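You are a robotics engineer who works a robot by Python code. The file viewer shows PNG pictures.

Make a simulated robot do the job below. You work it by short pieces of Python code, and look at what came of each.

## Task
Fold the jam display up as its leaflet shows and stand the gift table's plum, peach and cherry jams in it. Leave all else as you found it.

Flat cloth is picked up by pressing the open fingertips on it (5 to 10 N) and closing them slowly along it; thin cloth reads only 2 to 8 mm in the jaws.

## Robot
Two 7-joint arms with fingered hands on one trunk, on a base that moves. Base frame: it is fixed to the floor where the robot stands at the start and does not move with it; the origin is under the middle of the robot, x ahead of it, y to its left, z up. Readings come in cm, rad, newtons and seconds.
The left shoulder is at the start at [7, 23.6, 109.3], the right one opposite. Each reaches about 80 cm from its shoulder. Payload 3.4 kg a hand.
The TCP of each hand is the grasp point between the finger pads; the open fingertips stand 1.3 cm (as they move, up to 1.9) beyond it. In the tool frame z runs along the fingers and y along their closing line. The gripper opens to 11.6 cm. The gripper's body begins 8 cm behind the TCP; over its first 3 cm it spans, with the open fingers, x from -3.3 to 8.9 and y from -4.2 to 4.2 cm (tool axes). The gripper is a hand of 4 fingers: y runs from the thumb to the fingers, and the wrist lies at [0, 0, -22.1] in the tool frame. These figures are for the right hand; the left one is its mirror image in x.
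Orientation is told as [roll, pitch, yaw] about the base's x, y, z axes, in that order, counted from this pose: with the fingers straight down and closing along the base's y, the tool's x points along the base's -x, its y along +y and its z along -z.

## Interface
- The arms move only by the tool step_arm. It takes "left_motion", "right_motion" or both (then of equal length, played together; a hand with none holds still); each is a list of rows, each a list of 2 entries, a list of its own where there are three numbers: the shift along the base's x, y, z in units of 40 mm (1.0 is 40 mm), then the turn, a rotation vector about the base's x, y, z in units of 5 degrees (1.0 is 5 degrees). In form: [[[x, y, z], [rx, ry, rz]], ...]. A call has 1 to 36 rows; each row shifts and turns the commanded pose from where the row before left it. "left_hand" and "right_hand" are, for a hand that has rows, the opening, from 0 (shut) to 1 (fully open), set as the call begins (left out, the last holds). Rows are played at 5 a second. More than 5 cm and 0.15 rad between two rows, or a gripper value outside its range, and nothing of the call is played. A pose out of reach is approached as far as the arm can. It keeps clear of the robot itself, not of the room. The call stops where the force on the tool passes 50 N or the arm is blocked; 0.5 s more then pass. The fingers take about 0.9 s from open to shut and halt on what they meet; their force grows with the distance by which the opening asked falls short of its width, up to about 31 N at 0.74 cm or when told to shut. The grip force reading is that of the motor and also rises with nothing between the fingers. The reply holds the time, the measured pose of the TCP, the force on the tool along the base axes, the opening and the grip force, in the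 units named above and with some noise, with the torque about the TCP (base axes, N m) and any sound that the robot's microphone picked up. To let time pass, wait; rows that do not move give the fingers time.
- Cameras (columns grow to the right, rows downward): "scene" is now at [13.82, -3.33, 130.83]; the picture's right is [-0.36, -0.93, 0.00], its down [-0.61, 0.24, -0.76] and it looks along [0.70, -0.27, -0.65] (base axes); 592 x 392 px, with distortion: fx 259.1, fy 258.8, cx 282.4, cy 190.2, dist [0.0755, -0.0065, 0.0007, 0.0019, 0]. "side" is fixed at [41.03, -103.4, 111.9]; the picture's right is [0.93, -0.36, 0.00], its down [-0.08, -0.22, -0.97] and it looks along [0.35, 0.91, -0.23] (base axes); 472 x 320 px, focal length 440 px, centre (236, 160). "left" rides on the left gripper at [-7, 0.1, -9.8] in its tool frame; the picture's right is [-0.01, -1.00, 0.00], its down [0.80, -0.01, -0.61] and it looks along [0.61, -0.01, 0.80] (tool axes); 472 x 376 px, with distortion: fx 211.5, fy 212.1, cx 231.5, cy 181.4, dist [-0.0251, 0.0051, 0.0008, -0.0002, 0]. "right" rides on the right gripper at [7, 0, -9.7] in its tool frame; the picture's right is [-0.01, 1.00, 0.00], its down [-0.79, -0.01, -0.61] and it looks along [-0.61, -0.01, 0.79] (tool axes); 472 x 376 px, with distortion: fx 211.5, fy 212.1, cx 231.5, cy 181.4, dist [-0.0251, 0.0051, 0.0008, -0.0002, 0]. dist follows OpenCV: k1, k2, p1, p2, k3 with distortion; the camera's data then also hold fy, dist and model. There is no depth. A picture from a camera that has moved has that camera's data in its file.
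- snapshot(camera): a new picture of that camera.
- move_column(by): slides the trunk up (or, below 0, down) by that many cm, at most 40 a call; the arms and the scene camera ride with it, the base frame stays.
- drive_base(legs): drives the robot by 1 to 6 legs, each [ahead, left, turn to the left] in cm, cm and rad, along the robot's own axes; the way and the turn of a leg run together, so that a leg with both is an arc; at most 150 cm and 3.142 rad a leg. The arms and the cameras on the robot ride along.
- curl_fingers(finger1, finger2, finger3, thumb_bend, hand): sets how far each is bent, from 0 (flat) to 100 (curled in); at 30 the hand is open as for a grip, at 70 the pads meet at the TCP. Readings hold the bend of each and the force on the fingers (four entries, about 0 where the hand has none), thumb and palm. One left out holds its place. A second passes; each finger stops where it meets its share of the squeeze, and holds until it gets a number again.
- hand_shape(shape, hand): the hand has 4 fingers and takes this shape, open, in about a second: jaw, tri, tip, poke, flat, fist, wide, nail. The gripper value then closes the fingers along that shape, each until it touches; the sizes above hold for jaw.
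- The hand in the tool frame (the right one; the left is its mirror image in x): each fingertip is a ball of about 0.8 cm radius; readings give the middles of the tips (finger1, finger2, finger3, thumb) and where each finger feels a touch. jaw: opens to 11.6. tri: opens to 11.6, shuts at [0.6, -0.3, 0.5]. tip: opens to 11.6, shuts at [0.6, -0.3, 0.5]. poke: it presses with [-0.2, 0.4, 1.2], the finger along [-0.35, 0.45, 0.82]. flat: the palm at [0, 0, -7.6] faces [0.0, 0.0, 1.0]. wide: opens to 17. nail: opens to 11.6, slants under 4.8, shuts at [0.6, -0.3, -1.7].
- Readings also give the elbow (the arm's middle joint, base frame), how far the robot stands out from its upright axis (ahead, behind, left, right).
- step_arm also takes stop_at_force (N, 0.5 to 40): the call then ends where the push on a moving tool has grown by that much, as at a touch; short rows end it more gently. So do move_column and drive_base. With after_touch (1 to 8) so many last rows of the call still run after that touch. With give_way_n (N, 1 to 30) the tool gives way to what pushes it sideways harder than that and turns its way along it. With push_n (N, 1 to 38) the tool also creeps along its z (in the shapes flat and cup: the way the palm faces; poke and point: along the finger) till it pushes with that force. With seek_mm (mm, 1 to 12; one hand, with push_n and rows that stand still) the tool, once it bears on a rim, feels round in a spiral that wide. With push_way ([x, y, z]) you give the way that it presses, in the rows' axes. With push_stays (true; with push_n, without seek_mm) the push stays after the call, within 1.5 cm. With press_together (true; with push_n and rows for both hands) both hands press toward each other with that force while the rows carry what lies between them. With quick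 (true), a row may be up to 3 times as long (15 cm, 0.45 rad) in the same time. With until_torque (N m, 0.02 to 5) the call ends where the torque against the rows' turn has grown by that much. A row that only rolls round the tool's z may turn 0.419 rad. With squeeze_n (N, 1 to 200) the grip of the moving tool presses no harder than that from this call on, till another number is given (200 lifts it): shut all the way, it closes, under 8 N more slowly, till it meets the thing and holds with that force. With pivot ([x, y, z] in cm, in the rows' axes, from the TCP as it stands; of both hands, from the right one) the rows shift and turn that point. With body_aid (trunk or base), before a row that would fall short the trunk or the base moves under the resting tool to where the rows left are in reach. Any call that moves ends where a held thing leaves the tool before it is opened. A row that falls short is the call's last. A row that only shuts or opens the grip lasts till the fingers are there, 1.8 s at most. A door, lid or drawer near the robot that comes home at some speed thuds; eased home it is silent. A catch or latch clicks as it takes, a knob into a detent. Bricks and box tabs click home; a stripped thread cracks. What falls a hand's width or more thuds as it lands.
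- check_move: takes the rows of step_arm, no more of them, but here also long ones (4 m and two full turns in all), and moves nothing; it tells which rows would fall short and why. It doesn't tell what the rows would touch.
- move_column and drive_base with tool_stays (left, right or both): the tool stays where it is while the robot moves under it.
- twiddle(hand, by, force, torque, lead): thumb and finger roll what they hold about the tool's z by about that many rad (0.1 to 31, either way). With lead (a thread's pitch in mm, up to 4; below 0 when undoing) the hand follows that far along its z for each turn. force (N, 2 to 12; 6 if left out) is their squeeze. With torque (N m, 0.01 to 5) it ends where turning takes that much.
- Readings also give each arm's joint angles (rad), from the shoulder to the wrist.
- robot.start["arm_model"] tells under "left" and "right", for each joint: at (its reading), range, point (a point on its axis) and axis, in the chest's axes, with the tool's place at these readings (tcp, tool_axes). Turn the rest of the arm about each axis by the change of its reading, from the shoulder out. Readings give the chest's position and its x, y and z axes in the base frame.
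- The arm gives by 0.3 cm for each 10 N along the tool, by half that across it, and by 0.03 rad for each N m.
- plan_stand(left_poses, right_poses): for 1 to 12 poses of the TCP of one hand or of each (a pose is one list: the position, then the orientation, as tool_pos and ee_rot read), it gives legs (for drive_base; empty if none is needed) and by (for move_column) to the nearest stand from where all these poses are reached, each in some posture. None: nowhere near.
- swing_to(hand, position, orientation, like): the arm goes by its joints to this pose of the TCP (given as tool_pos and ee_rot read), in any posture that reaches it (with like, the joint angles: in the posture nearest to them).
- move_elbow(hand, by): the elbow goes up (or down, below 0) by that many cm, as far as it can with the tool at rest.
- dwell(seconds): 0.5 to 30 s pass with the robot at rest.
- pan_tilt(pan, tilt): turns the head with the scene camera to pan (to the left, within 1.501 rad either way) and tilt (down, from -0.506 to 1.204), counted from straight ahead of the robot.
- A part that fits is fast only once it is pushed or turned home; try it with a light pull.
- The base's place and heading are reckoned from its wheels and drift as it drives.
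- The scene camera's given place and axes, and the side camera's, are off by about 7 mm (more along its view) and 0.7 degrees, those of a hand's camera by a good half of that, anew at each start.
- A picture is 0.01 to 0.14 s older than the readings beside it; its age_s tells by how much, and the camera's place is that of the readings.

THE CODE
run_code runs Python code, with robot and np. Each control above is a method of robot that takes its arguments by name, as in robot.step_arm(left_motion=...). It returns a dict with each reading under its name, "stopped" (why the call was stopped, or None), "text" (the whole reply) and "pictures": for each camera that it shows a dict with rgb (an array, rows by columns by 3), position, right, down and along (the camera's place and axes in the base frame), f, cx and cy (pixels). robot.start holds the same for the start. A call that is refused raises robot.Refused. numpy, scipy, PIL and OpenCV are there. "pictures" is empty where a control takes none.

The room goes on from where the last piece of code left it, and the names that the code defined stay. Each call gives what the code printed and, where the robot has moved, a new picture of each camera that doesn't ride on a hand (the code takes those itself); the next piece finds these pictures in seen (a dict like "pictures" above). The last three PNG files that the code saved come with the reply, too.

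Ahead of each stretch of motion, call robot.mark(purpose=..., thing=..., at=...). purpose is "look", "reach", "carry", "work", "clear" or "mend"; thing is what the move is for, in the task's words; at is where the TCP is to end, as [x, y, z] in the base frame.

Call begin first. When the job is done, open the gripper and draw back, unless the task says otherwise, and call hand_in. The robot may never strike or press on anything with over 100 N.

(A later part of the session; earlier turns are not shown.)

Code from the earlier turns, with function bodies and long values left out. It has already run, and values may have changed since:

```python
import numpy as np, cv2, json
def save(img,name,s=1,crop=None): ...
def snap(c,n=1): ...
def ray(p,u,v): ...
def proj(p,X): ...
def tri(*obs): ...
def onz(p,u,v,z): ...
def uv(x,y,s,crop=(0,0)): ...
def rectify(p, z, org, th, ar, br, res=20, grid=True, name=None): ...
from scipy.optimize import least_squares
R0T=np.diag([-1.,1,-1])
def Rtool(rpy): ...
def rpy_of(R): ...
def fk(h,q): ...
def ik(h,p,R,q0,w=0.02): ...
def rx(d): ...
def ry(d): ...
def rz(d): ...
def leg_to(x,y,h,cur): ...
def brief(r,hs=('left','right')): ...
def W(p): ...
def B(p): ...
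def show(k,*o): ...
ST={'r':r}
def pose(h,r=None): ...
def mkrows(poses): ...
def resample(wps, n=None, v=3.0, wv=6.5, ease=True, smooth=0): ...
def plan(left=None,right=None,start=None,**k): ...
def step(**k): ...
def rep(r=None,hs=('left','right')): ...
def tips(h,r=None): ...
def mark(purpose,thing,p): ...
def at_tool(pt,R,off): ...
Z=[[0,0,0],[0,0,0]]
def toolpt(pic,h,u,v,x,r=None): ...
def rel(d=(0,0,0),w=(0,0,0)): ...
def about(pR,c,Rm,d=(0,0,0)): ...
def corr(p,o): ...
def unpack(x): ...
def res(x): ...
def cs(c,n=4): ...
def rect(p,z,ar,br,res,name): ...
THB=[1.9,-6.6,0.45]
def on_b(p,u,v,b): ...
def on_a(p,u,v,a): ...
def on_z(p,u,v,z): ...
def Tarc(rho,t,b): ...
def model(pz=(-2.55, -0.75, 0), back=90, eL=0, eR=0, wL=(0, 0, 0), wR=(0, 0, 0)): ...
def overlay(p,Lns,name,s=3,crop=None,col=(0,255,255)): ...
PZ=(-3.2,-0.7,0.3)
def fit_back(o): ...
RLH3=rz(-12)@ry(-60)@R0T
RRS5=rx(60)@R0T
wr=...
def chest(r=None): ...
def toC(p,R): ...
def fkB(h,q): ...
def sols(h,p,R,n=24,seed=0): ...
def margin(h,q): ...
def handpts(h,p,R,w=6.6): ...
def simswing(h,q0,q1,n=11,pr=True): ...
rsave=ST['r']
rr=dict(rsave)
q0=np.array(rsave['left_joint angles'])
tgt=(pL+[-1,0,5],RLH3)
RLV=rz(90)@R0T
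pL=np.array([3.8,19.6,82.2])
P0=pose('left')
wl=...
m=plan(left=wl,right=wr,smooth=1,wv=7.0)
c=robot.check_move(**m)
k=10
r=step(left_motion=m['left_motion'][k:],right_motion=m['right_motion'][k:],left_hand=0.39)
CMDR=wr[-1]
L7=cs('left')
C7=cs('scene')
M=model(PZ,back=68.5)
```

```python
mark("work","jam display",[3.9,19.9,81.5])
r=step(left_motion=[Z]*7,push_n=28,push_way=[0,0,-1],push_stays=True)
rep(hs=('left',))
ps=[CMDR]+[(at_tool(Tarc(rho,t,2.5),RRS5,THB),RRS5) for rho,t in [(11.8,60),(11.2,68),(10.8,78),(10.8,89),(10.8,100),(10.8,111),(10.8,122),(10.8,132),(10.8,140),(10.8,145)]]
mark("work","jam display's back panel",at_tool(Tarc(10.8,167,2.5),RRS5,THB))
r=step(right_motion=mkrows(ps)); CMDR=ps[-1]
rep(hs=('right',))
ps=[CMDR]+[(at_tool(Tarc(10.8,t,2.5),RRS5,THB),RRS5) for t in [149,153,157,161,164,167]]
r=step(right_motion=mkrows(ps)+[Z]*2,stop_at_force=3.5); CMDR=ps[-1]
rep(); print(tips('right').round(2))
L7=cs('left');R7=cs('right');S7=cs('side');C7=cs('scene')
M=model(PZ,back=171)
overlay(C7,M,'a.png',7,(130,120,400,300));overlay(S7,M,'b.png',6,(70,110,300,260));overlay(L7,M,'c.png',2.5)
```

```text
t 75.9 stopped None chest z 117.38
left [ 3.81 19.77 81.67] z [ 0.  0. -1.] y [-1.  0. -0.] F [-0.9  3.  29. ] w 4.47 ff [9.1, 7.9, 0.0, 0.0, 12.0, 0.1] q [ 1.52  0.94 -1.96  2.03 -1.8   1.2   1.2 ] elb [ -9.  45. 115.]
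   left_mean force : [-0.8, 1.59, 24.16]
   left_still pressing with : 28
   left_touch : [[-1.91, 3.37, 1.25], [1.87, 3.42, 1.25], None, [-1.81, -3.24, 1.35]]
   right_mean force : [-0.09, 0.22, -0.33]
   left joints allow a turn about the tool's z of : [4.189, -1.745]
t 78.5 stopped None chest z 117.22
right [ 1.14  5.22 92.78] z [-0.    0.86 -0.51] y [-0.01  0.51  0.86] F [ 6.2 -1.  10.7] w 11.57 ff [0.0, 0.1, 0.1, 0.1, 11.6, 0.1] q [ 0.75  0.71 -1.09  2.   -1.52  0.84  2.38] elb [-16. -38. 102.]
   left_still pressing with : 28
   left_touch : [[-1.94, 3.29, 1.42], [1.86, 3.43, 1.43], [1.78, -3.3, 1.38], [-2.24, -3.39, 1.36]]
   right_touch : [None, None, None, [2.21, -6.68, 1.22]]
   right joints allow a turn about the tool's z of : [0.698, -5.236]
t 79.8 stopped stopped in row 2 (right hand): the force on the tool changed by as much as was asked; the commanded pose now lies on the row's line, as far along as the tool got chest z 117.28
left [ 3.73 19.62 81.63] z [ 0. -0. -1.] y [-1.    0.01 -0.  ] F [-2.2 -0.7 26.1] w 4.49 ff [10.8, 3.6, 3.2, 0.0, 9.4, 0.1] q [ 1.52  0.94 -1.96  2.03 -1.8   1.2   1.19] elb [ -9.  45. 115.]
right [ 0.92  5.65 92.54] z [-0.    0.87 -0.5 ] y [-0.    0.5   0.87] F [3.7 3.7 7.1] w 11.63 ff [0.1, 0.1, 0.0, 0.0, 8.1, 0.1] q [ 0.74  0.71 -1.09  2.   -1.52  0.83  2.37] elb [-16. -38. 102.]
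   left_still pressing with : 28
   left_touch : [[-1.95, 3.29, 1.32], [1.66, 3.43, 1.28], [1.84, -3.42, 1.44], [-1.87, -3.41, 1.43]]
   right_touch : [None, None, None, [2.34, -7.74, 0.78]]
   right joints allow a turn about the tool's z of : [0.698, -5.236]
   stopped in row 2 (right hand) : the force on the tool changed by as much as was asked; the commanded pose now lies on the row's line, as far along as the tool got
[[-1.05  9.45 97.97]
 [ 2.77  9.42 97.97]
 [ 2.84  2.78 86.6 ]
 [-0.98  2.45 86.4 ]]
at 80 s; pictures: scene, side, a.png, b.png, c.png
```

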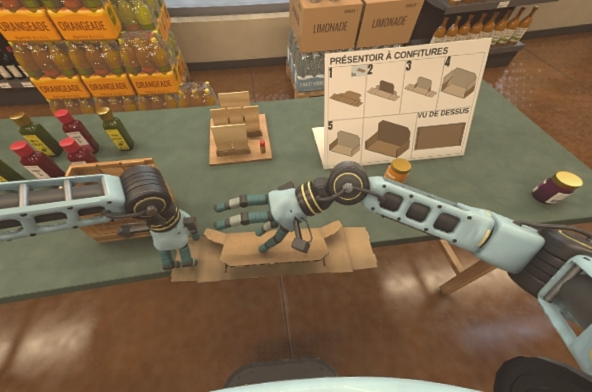

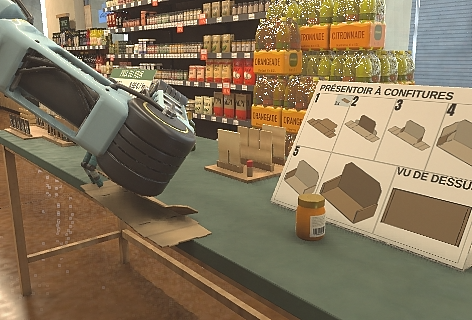

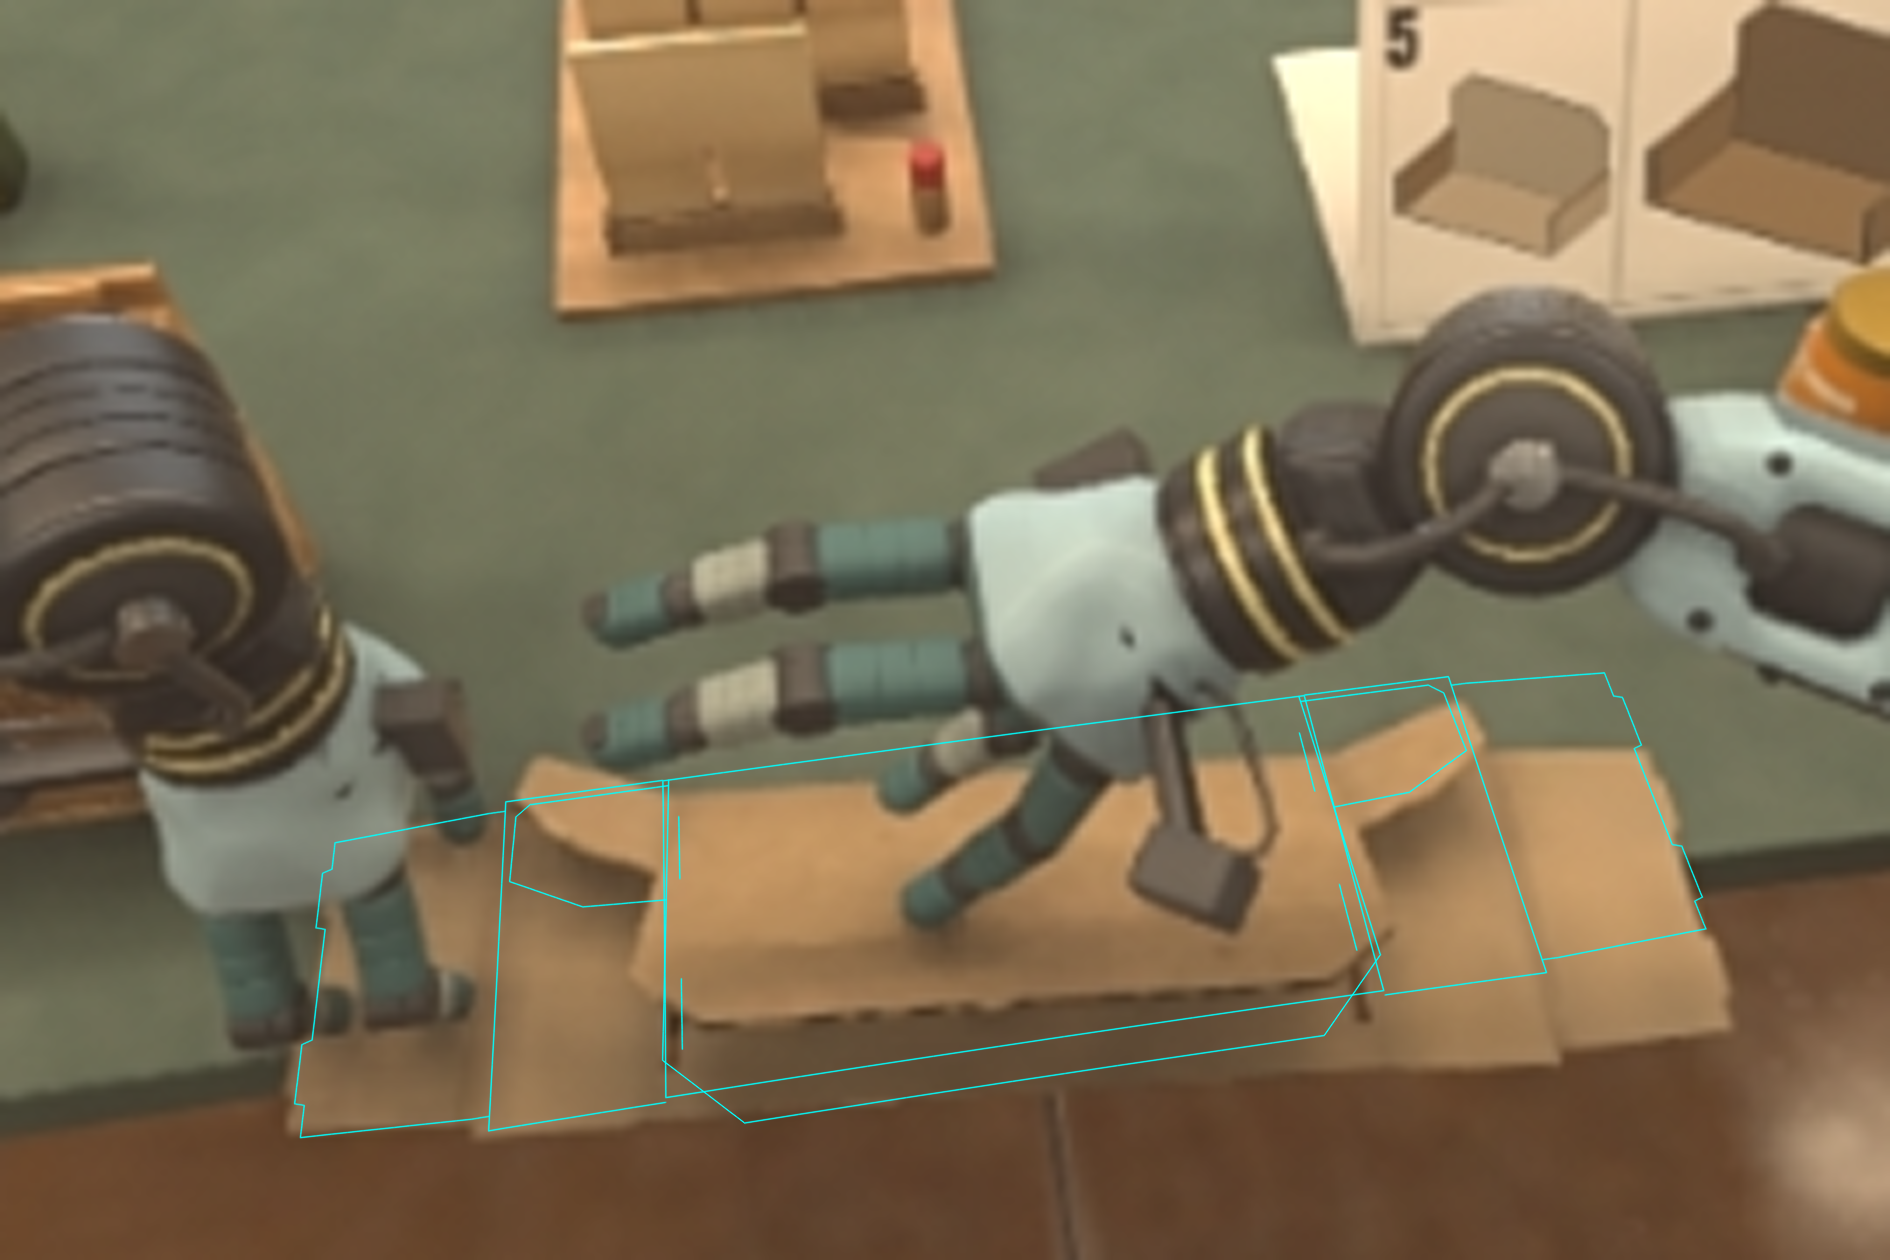

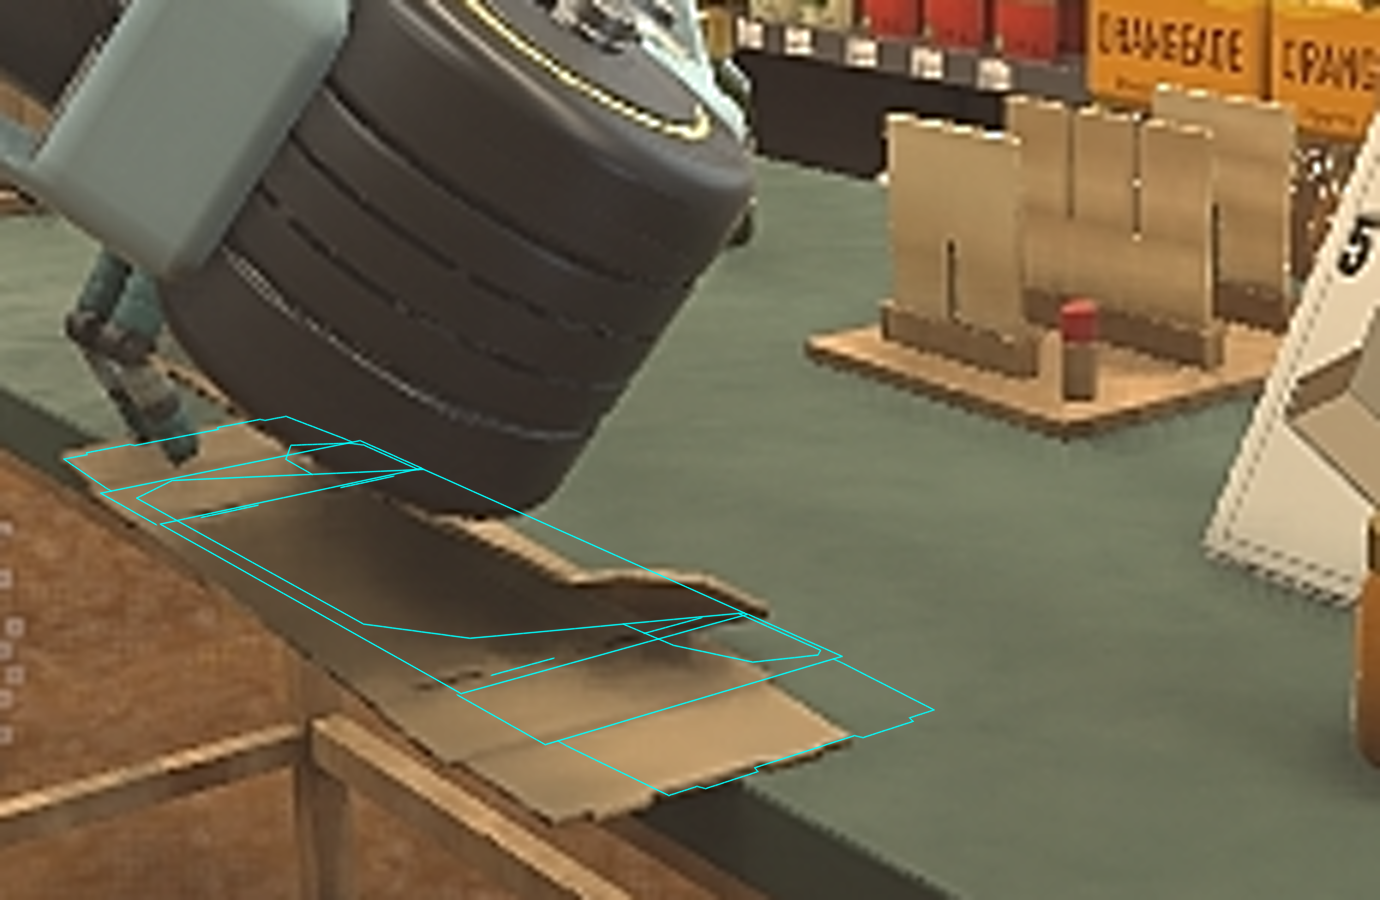

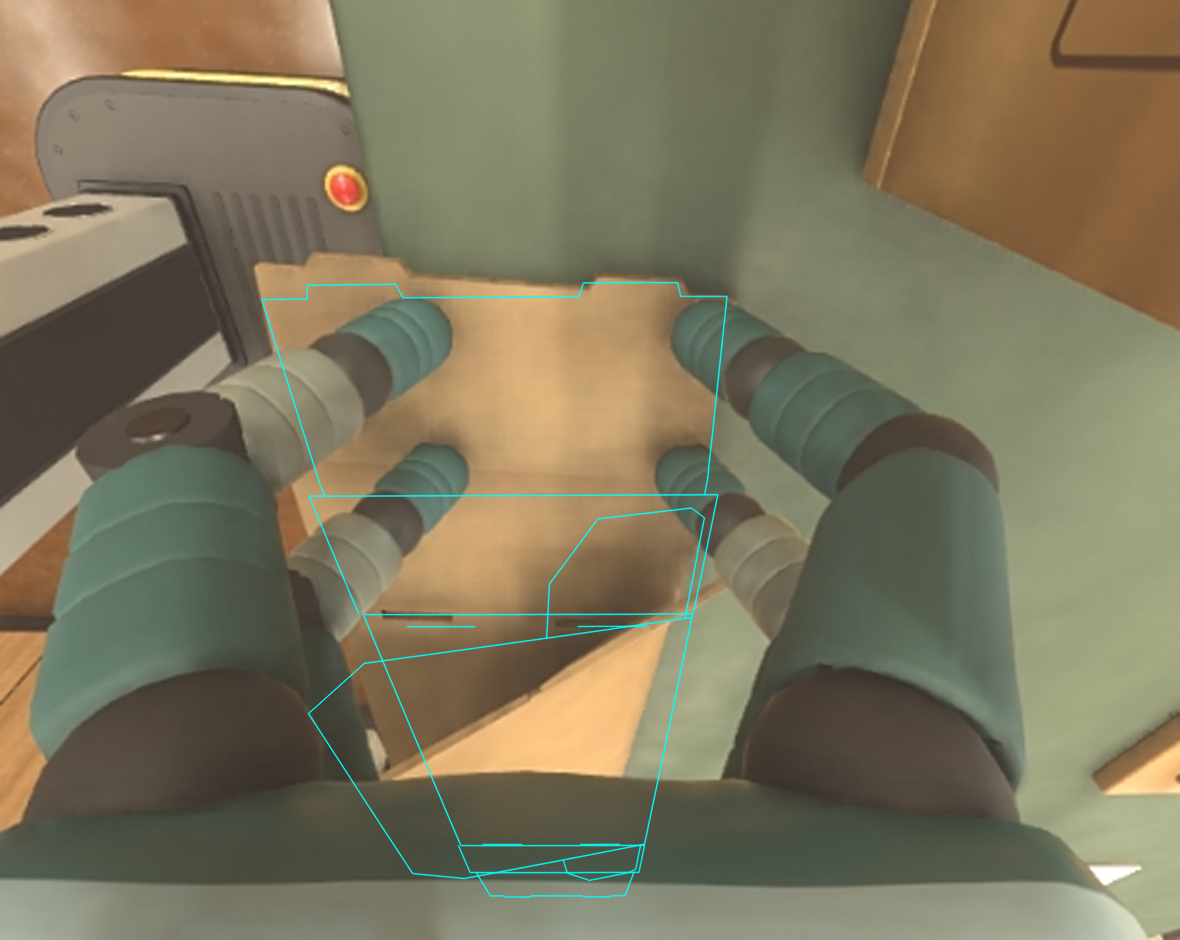

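```python
CB=np.array([6.7,0,80.1])
P0=pose('right')
ps=[(P0[0]+[-0.1,0,-0.15],RRS5)]+[(at_tool(Tarc(rho,t,2.6),RRS5,THB),RRS5) for rho,t in [(10,138),(10,132),(10.1,123),(10.2,112),(10.4,100),(10.6,88),(11,76),(11.5,66),(12.1,58),(12.6,54)]]
mark("mend","jam display's back panel",ps[-1][0])
r=step(right_motion=mkrows(ps)+[Z]*2); CMDR=ps[-1]
rep(); print(tips('right').round(2),CMDR[0].round(2))
L7=cs('left');R7=cs('right');S7=cs('side');C7=cs('scene')
PZ=(-5.0,-0.05,-5)
M=model(PZ,back=73)
overlay(C7,M,'a.png',7,(130,120,400,300));overlay(S7,M,'b.png',6,(70,110,300,260));overlay(R7,M,'c.png',2.5)
```

```text
t 83.9 stopped None chest z 117.23
left [ 3.82 19.63 81.65] z [ 0.  0. -1.] y [-1.  0.  0.] F [ 0.7 -0.1 26.9] w 4.5 ff [11.6, 4.9, 1.9, 0.1, 8.6, 0.1] q [ 1.52  0.94 -1.96  2.03 -1.8   1.2   1.2 ] elb [ -9.  45. 115.]
right [16.33  5.31 96.17] z [-0.01  0.87 -0.5 ] y [0.   0.5  0.87] F [-0.7 -0.3  0.1] w 11.51 ff [0.0, 0.2, 0.0, 0.1, 0.0, 0.1] q [ 1.01  0.37 -1.    1.29 -1.3   1.1   2.07] elb [ -9. -30. 104.]
   left_mean force : [0.43, -0.22, 27.13]
   left_still pressing with : 28
   left_touch : [[-1.87, 3.41, 1.29], [1.81, 3.29, 1.31], [1.92, -3.39, 1.37], [-1.73, -3.31, 1.25]]
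   right_mean force : [0.37, 0.08, 0.08]
   right joints allow a turn about the tool's z of : [1.92, -5.061]
[[ 14.4    9.12 101.62]
 [ 18.22   9.09 101.59]
 [ 18.21   2.45  90.21]
 [ 14.45   2.37  90.21]] [16.01  5.51 96.23]
at 84 s; pictures: scene, side, a.png, b.png, c.png
```

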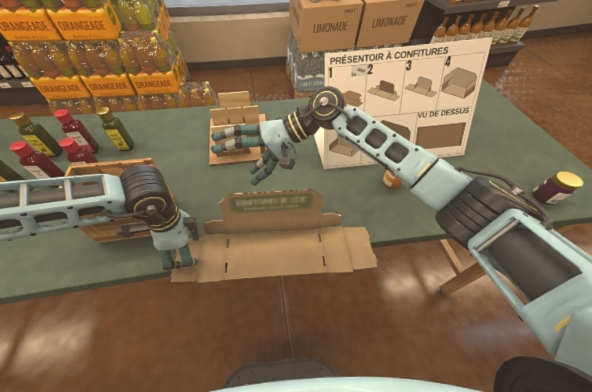

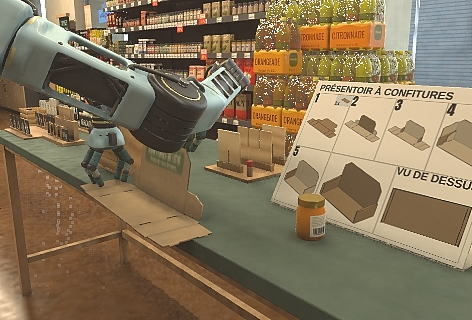

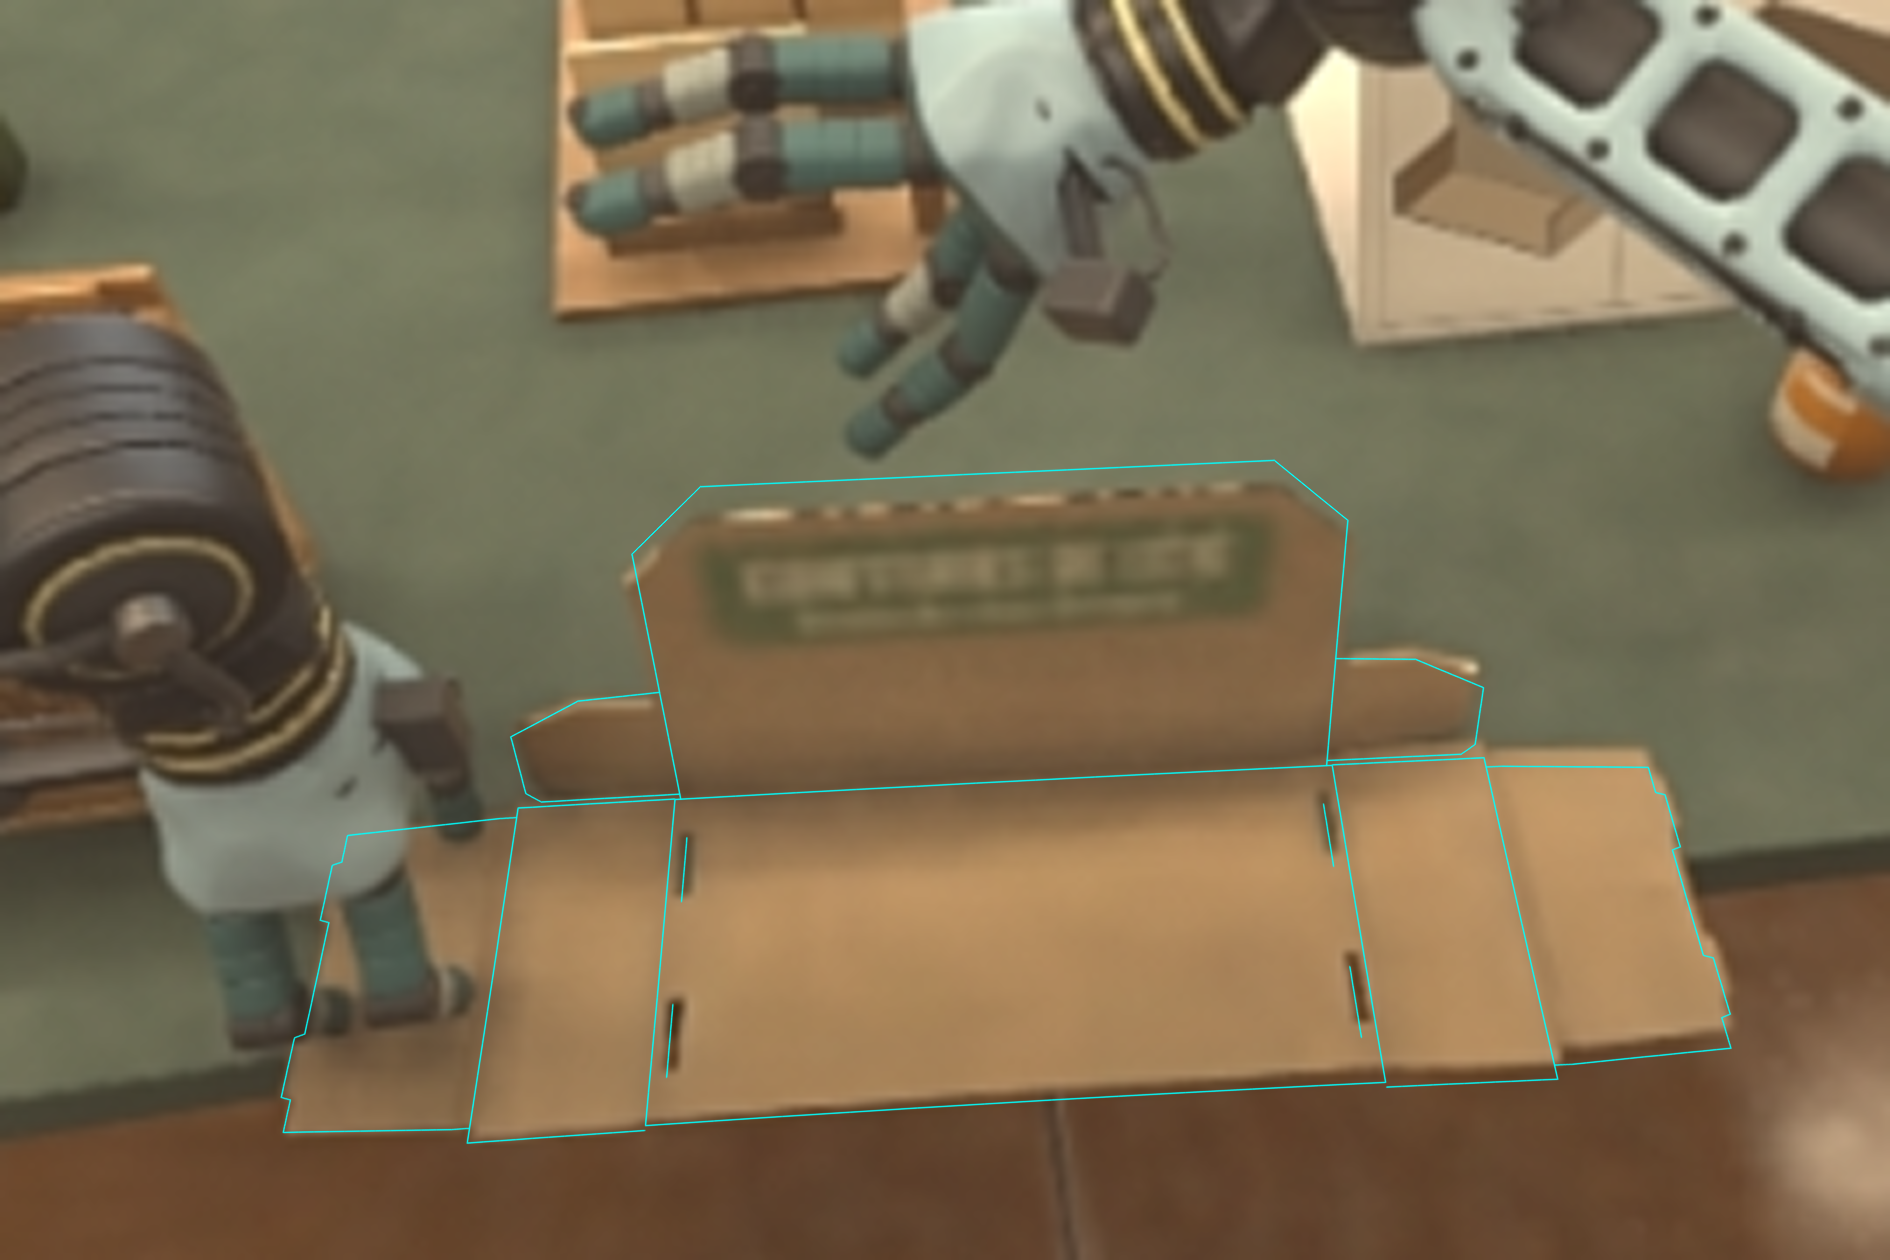

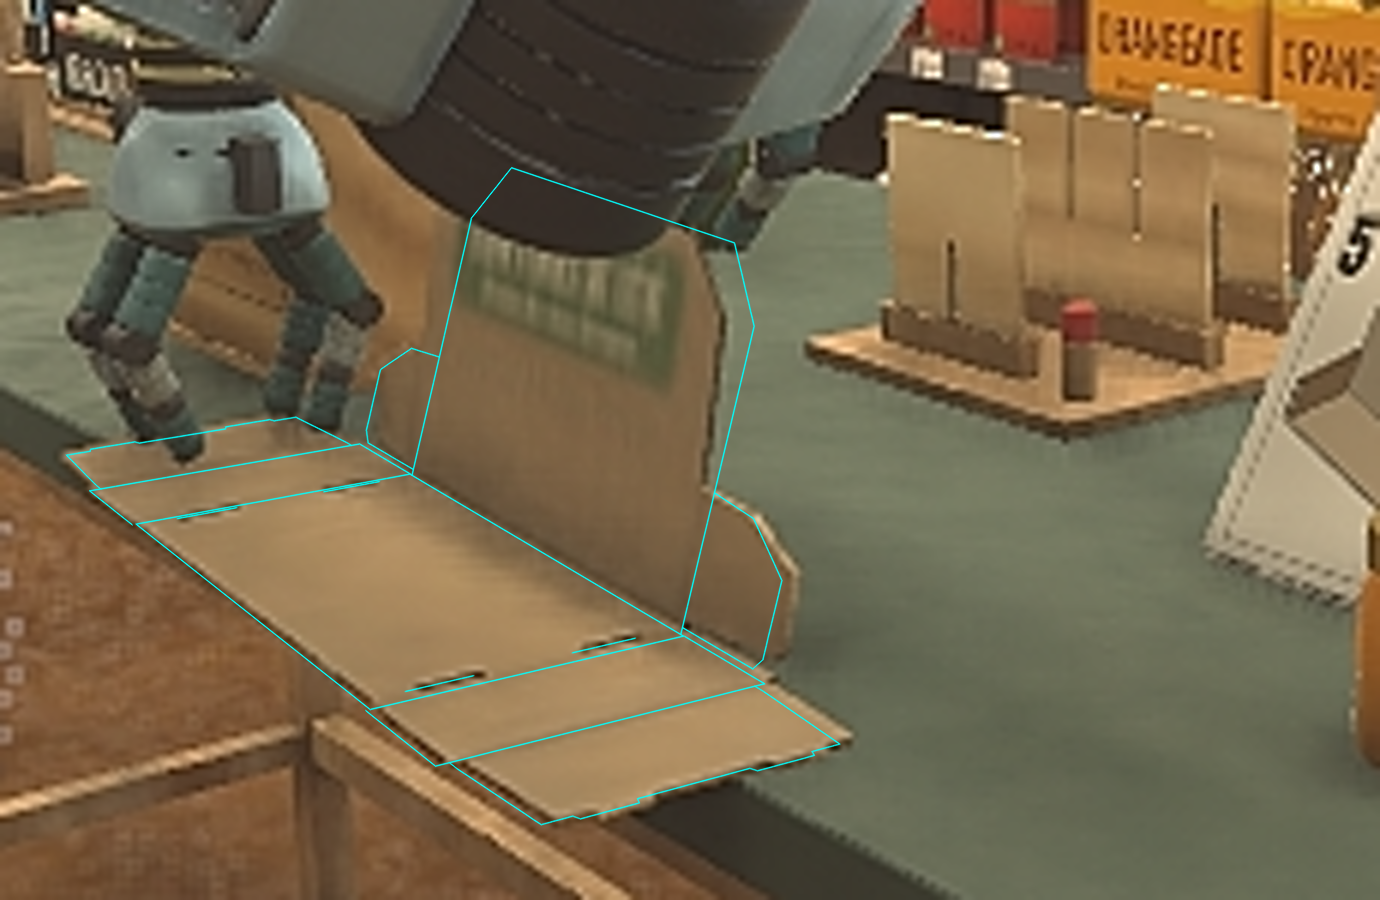

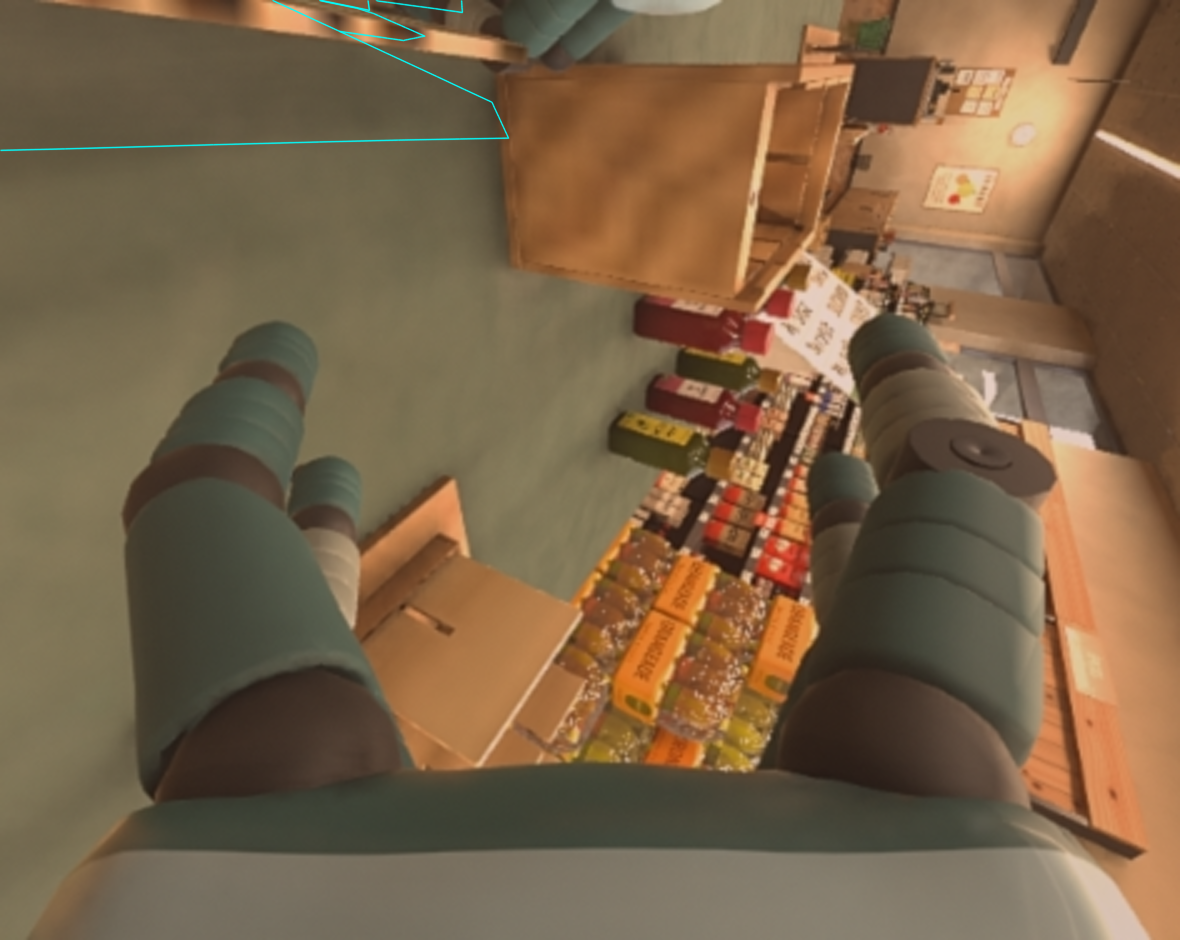

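```python
def fitm(o,free,state):
    # o: (pic,key,index or tuple of indices,uv); state: dict of values; free: names
    def mk(x):
        s=dict(state);s.update(dict(zip(free,x)));return s
    def f(x):
        M=smodel(mk(x));out=[]
        for p,k,i,u in o:
            X=M[k][i] if isinstance(i,int) else M[k][list(i)].mean(0)
            out+=list(proj(p,W(X))[0]-u)
        return out
    s=least_squares(f,[state[k] for k in free]);print({k:round(v,2) for k,v in zip(free,s.x)},'rms',np.sqrt(np.mean(s.fun**2)).round(2));return mk(s.x)
def smodel(s): return model((s['a'],s['b'],s['yaw']),s['back'],s['eL'],s['eR'],(s['tL'],s['fL']/2,s['fL']/2),(s['tR'],s['fR']/2,s['fR']/2))
SB=dict(a=-5,b=0,yaw=-5,back=81,eL=0,eR=0,tL=0,fL=0,tR=0,fR=0)
c=lambda x,y:uv(x,y,7,(130,120)); sd=lambda x,y:uv(x,y,6,(70,110))
o=[(C7,'slotL2',(0,1),c(675,1035)),(C7,'slotL8',(0,1),c(686,864)),(C7,'slotR2',(0,1),c(1357,988)),(C7,'slotR8',(0,1),c(1327,822)),(C7,'outR',1,c(1560,1063)),(C7,'inR',2,c(1729,1027)),(C7,'inR',11,c(1647,750)),(C7,'outL',1,c(472,1141)),(C7,'back',3,c(1277,486)),(C7,'back',2,c(697,516)),(C7,'earR',2,c(1477,668)),(C7,'earL',2,c(515,724)),
(S7,'slotR2',(0,1),sd(450,683)),(S7,'slotR8',(0,1),sd(610,643)),(S7,'back',4,sd(724,315)),(S7,'earR',2,sd(797,570))]
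SB=fitm(o,['a','b','yaw','back','eL','eR'],SB)
def BF(p,s=None):
    s=s or SB; return rz(s['yaw'])@np.array(p,float)+[s['a'],s['b'],80.1]
def earpt(sg,e,l=4.0,h=2.2,off=0.9,back=None):
    bk=back or SB['back'];c_,s_=np.cos(np.radians(e)),np.sin(np.radians(e))
    return BF(np.array([11.35,0,0])+ry(-bk)@np.array([h,sg*(11.5+l*c_+off*s_),l*s_-off*c_]))
RRV=rz(SB['yaw'])@R0T
F1=[1.9,6.6,0.5];F2=[-1.9,6.6,0.5]
pre=earpt(-1,-8,off=1.9)
print(pre,earpt(-1,70),earpt(-1,148))
wr=[(np.array([17,-6,96.5]),rz(-2)@rx(42)@R0T),(at_tool(pre+[1.2,-0.5,6],rz(-4)@rx(10)@R0T,F1),rz(-4)@rx(10)@R0T),(at_tool(pre,RRV,F1),RRV)]
m=plan(right=wr,smooth=1)
print(len(m['right_motion']),robot.check_move(**m)['text'])
for p,R in resample([pose('right')]+wr,smooth=1): print(p.round(1),handpts('right',p,R)[[1,2,3,4,6]].round(0).tolist())
```

```text
{'a': np.float64(-4.74), 'b': np.float64(-0.22), 'yaw': np.float64(-4.26), 'back': np.float64(80.67), 'eL': np.float64(-10.03), 'eR': np.float64(-7.37)} rms 0.38
[  8.20160903 -16.42020306  81.87583108] [  2.51662702 -14.5093789   82.83012629] [ 3.45696193 -9.43618397 82.73808077]
15 every row is in reach
right fingertips at the last pose, as now bent (base frame): [[65.4, -21.7, 81.9], [69.0, -20.7, 81.9], [72.6, -33.4, 81.9], [69.0, -34.4, 81.9]]
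[16.3  5.3 96.2] [[18.0, 9.0, 102.0], [14.0, 2.0, 90.0], [14.0, 9.0, 102.0], [7.0, -3.0, 101.0], [16.0, -14.0, 107.0]]
[16.4  3.9 96.2] [[18.0, 8.0, 102.0], [14.0, 1.0, 90.0], [15.0, 8.0, 102.0], [8.0, -4.0, 101.0], [16.0, -15.0, 108.0]]
[16.5  1.9 96.3] [[18.0, 6.0, 101.0], [15.0, -2.0, 91.0], [15.0, 6.0, 101.0], [8.0, -5.0, 102.0], [16.0, -16.0, 109.0]]
[16.7 -0.8 96.3] [[19.0, 4.0, 101.0], [15.0, -5.0, 91.0], [15.0, 4.0, 101.0], [8.0, -8.0, 102.0], [16.0, -18.0, 110.0]]
[16.8 -3.5 96.4] [[19.0, 1.0, 101.0], [15.0, -8.0, 91.0], [15.0, 1.0, 101.0], [8.0, -10.0, 103.0], [16.0, -19.0, 112.0]]
[16.7 -6.2 96.1] [[19.0, -1.0, 100.0], [15.0, -11.0, 91.0], [15.0, -1.0, 100.0], [8.0, -12.0, 103.0], [16.0, -21.0, 113.0]]
[16.1 -8.6 95.1] [[18.0, -3.0, 99.0], [14.0, -13.0, 91.0], [14.0, -3.0, 99.0], [7.0, -14.0, 102.0], [16.0, -22.0, 113.0]]
[ 15.3 -11.   93.9] [[17.0, -5.0, 97.0], [13.0, -16.0, 90.0], [14.0, -5.0, 97.0], [6.0, -15.0, 101.0], [15.0, -23.0, 112.0]]
[ 14.4 -13.3  92.6] [[17.0, -7.0, 95.0], [12.0, -19.0, 89.0], [13.0, -7.0, 95.0], [5.0, -17.0, 101.0], [14.0, -24.0, 112.0]]
[ 13.6 -15.7  91.4] [[16.0, -10.0, 94.0], [11.0, -21.0, 88.0], [12.0, -9.0, 94.0], [5.0, -19.0, 100.0], [13.0, -25.0, 111.0]]
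[ 12.8 -18.   90.2] [[15.0, -12.0, 92.0], [11.0, -24.0, 87.0], [11.0, -12.0, 92.0], [4.0, -21.0, 99.0], [12.0, -26.0, 111.0]]
[ 12.  -20.4  88.9] [[14.0, -14.0, 90.0], [10.0, -26.0, 87.0], [10.0, -14.0, 90.0], [3.0, -22.0, 98.0], [12.0, -26.0, 110.0]]
[ 11.2 -22.3  87.5] [[14.0, -16.0, 88.0], [9.0, -29.0, 86.0], [10.0, -16.0, 88.0], [2.0, -24.0, 96.0], [11.0, -27.0, 109.0]]
[ 10.5 -23.2  85.6] [[13.0, -17.0, 86.0], [8.0, -30.0, 84.0], [9.0, -16.0, 86.0], [2.0, -24.0, 95.0], [10.0, -26.0, 107.0]]
[  9.9 -23.3  83.7] [[12.0, -17.0, 83.0], [8.0, -30.0, 83.0], [9.0, -17.0, 83.0], [1.0, -23.0, 93.0], [10.0, -24.0, 106.0]]
[  9.6 -23.1  82.4] [[12.0, -17.0, 82.0], [7.0, -30.0, 82.0], [8.0, -16.0, 82.0], [1.0, -22.0, 91.0], [10.0, -23.0, 104.0]]
at 84 s; pictures: scene, side
```

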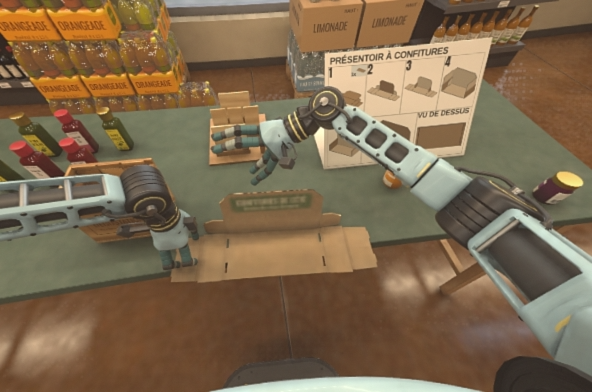

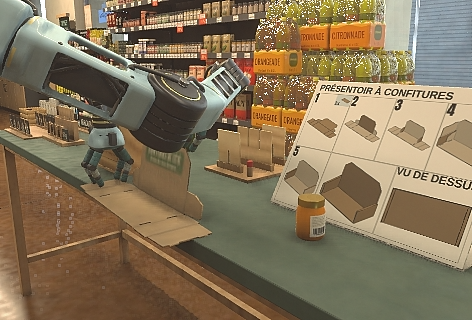

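```python
mark("reach","jam display's right ear",wr[-1][0])
r=step(**m); rep(hs=('right',)); print(tips('right').round(2))
def bk(e): return np.interp(e,[0,40,70,100,150],[83,89,87,83,80])
ps=[wr[-1]]+[(at_tool(earpt(-1,e,back=bk(e)),RRV,F1),RRV) for e in [0,12,26,42,58,72]]
a0=ps[-1][0];a1=at_tool(earpt(-1,82,back=bk(82)),RRV,F2)
ps+=[(a0+(a1-a0)*t,RRV) for t in (0.35,0.7,1)]+[(at_tool(earpt(-1,e,back=bk(e)),RRV,F2),RRV) for e in [97,112,124,130]]
ps[0]=pose('right')
mark("work","jam display's right ear",ps[-1][0])
r=step(right_motion=mkrows(ps)+[Z]*2); CMDR=ps[-1]
rep(); print(tips('right').round(2))
R7=cs('right');S7=cs('side');C7=cs('scene')
SB['eR']=130;M=smodel(SB)
overlay(C7,M,'a.png',7,(130,120,400,300));overlay(S7,M,'b.png',6,(70,110,300,260));overlay(R7,M,'c.png',2.5)
```

```text
t 87.3 stopped None chest z 117.23
right [  9.74 -23.21  82.39] z [ 0.01  0.   -1.  ] y [0.07 1.   0.  ] F [-0.3  0.2 -0.4] w 11.51 ff [0.1, 0.0, 0.0, 0.0, 0.0, 0.0] q [ 1.1   0.85 -1.35  1.67 -1.9   1.46  2.38] elb [-15. -42. 109.]
   left_still pressing with : 28
   left_touch : [[-1.84, 3.3, 1.46], [1.71, 3.43, 1.37], [1.71, -3.42, 1.36], [-1.9, -3.37, 1.27]]
   right joints allow a turn about the tool's z of : [0.698, -5.411]
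[[  8.29 -16.47  81.81]
 [ 12.1  -16.78  81.88]
 [ 11.15 -29.92  81.9 ]
 [  7.4  -29.69  81.91]]
t 90.5 stopped None chest z 117.19
left [ 3.78 19.62 81.65] z [ 0. -0. -1.] y [-1.  0. -0.] F [-1.1  1.8 26.9] w 4.61 ff [11.0, 4.2, 3.2, 0.0, 8.3, 0.0] q [ 1.52  0.94 -1.96  2.02 -1.79  1.2   1.19] elb [ -9.  45. 115.]
right [  0.03 -16.87  83.29] z [-0.  0. -1.] y [0.07 1.   0.  ] F [-0.8 -1.3 -0.1] w 11.51 ff [0.0, 0.6, 0.0, 0.0, 0.0, 0.0] q [ 1.02  0.91 -1.36  2.08 -1.97  1.53  2.73] elb [-17. -42. 108.]
   left_mean force : [-0.86, 0.93, 26.45]
   left_still pressing with : 28
   left_touch : [[-1.88, 3.29, 1.23], [1.7, 3.46, 1.32], [1.89, -3.27, 1.25], [-1.97, -3.38, 1.34]]
   right_mean force : [-0.27, -1.08, -0.58]
   right_touch : [None, [-2.25, 7.52, 0.83], None, None]
   right joints allow a turn about the tool's z of : [0.349, -5.76]
[[ -1.4  -10.12  82.74]
 [  2.5  -10.37  82.94]
 [  1.42 -23.58  82.77]
 [ -2.33 -23.34  82.83]]
at 91 s; pictures: scene, side, a.png, b.png, c.png
```

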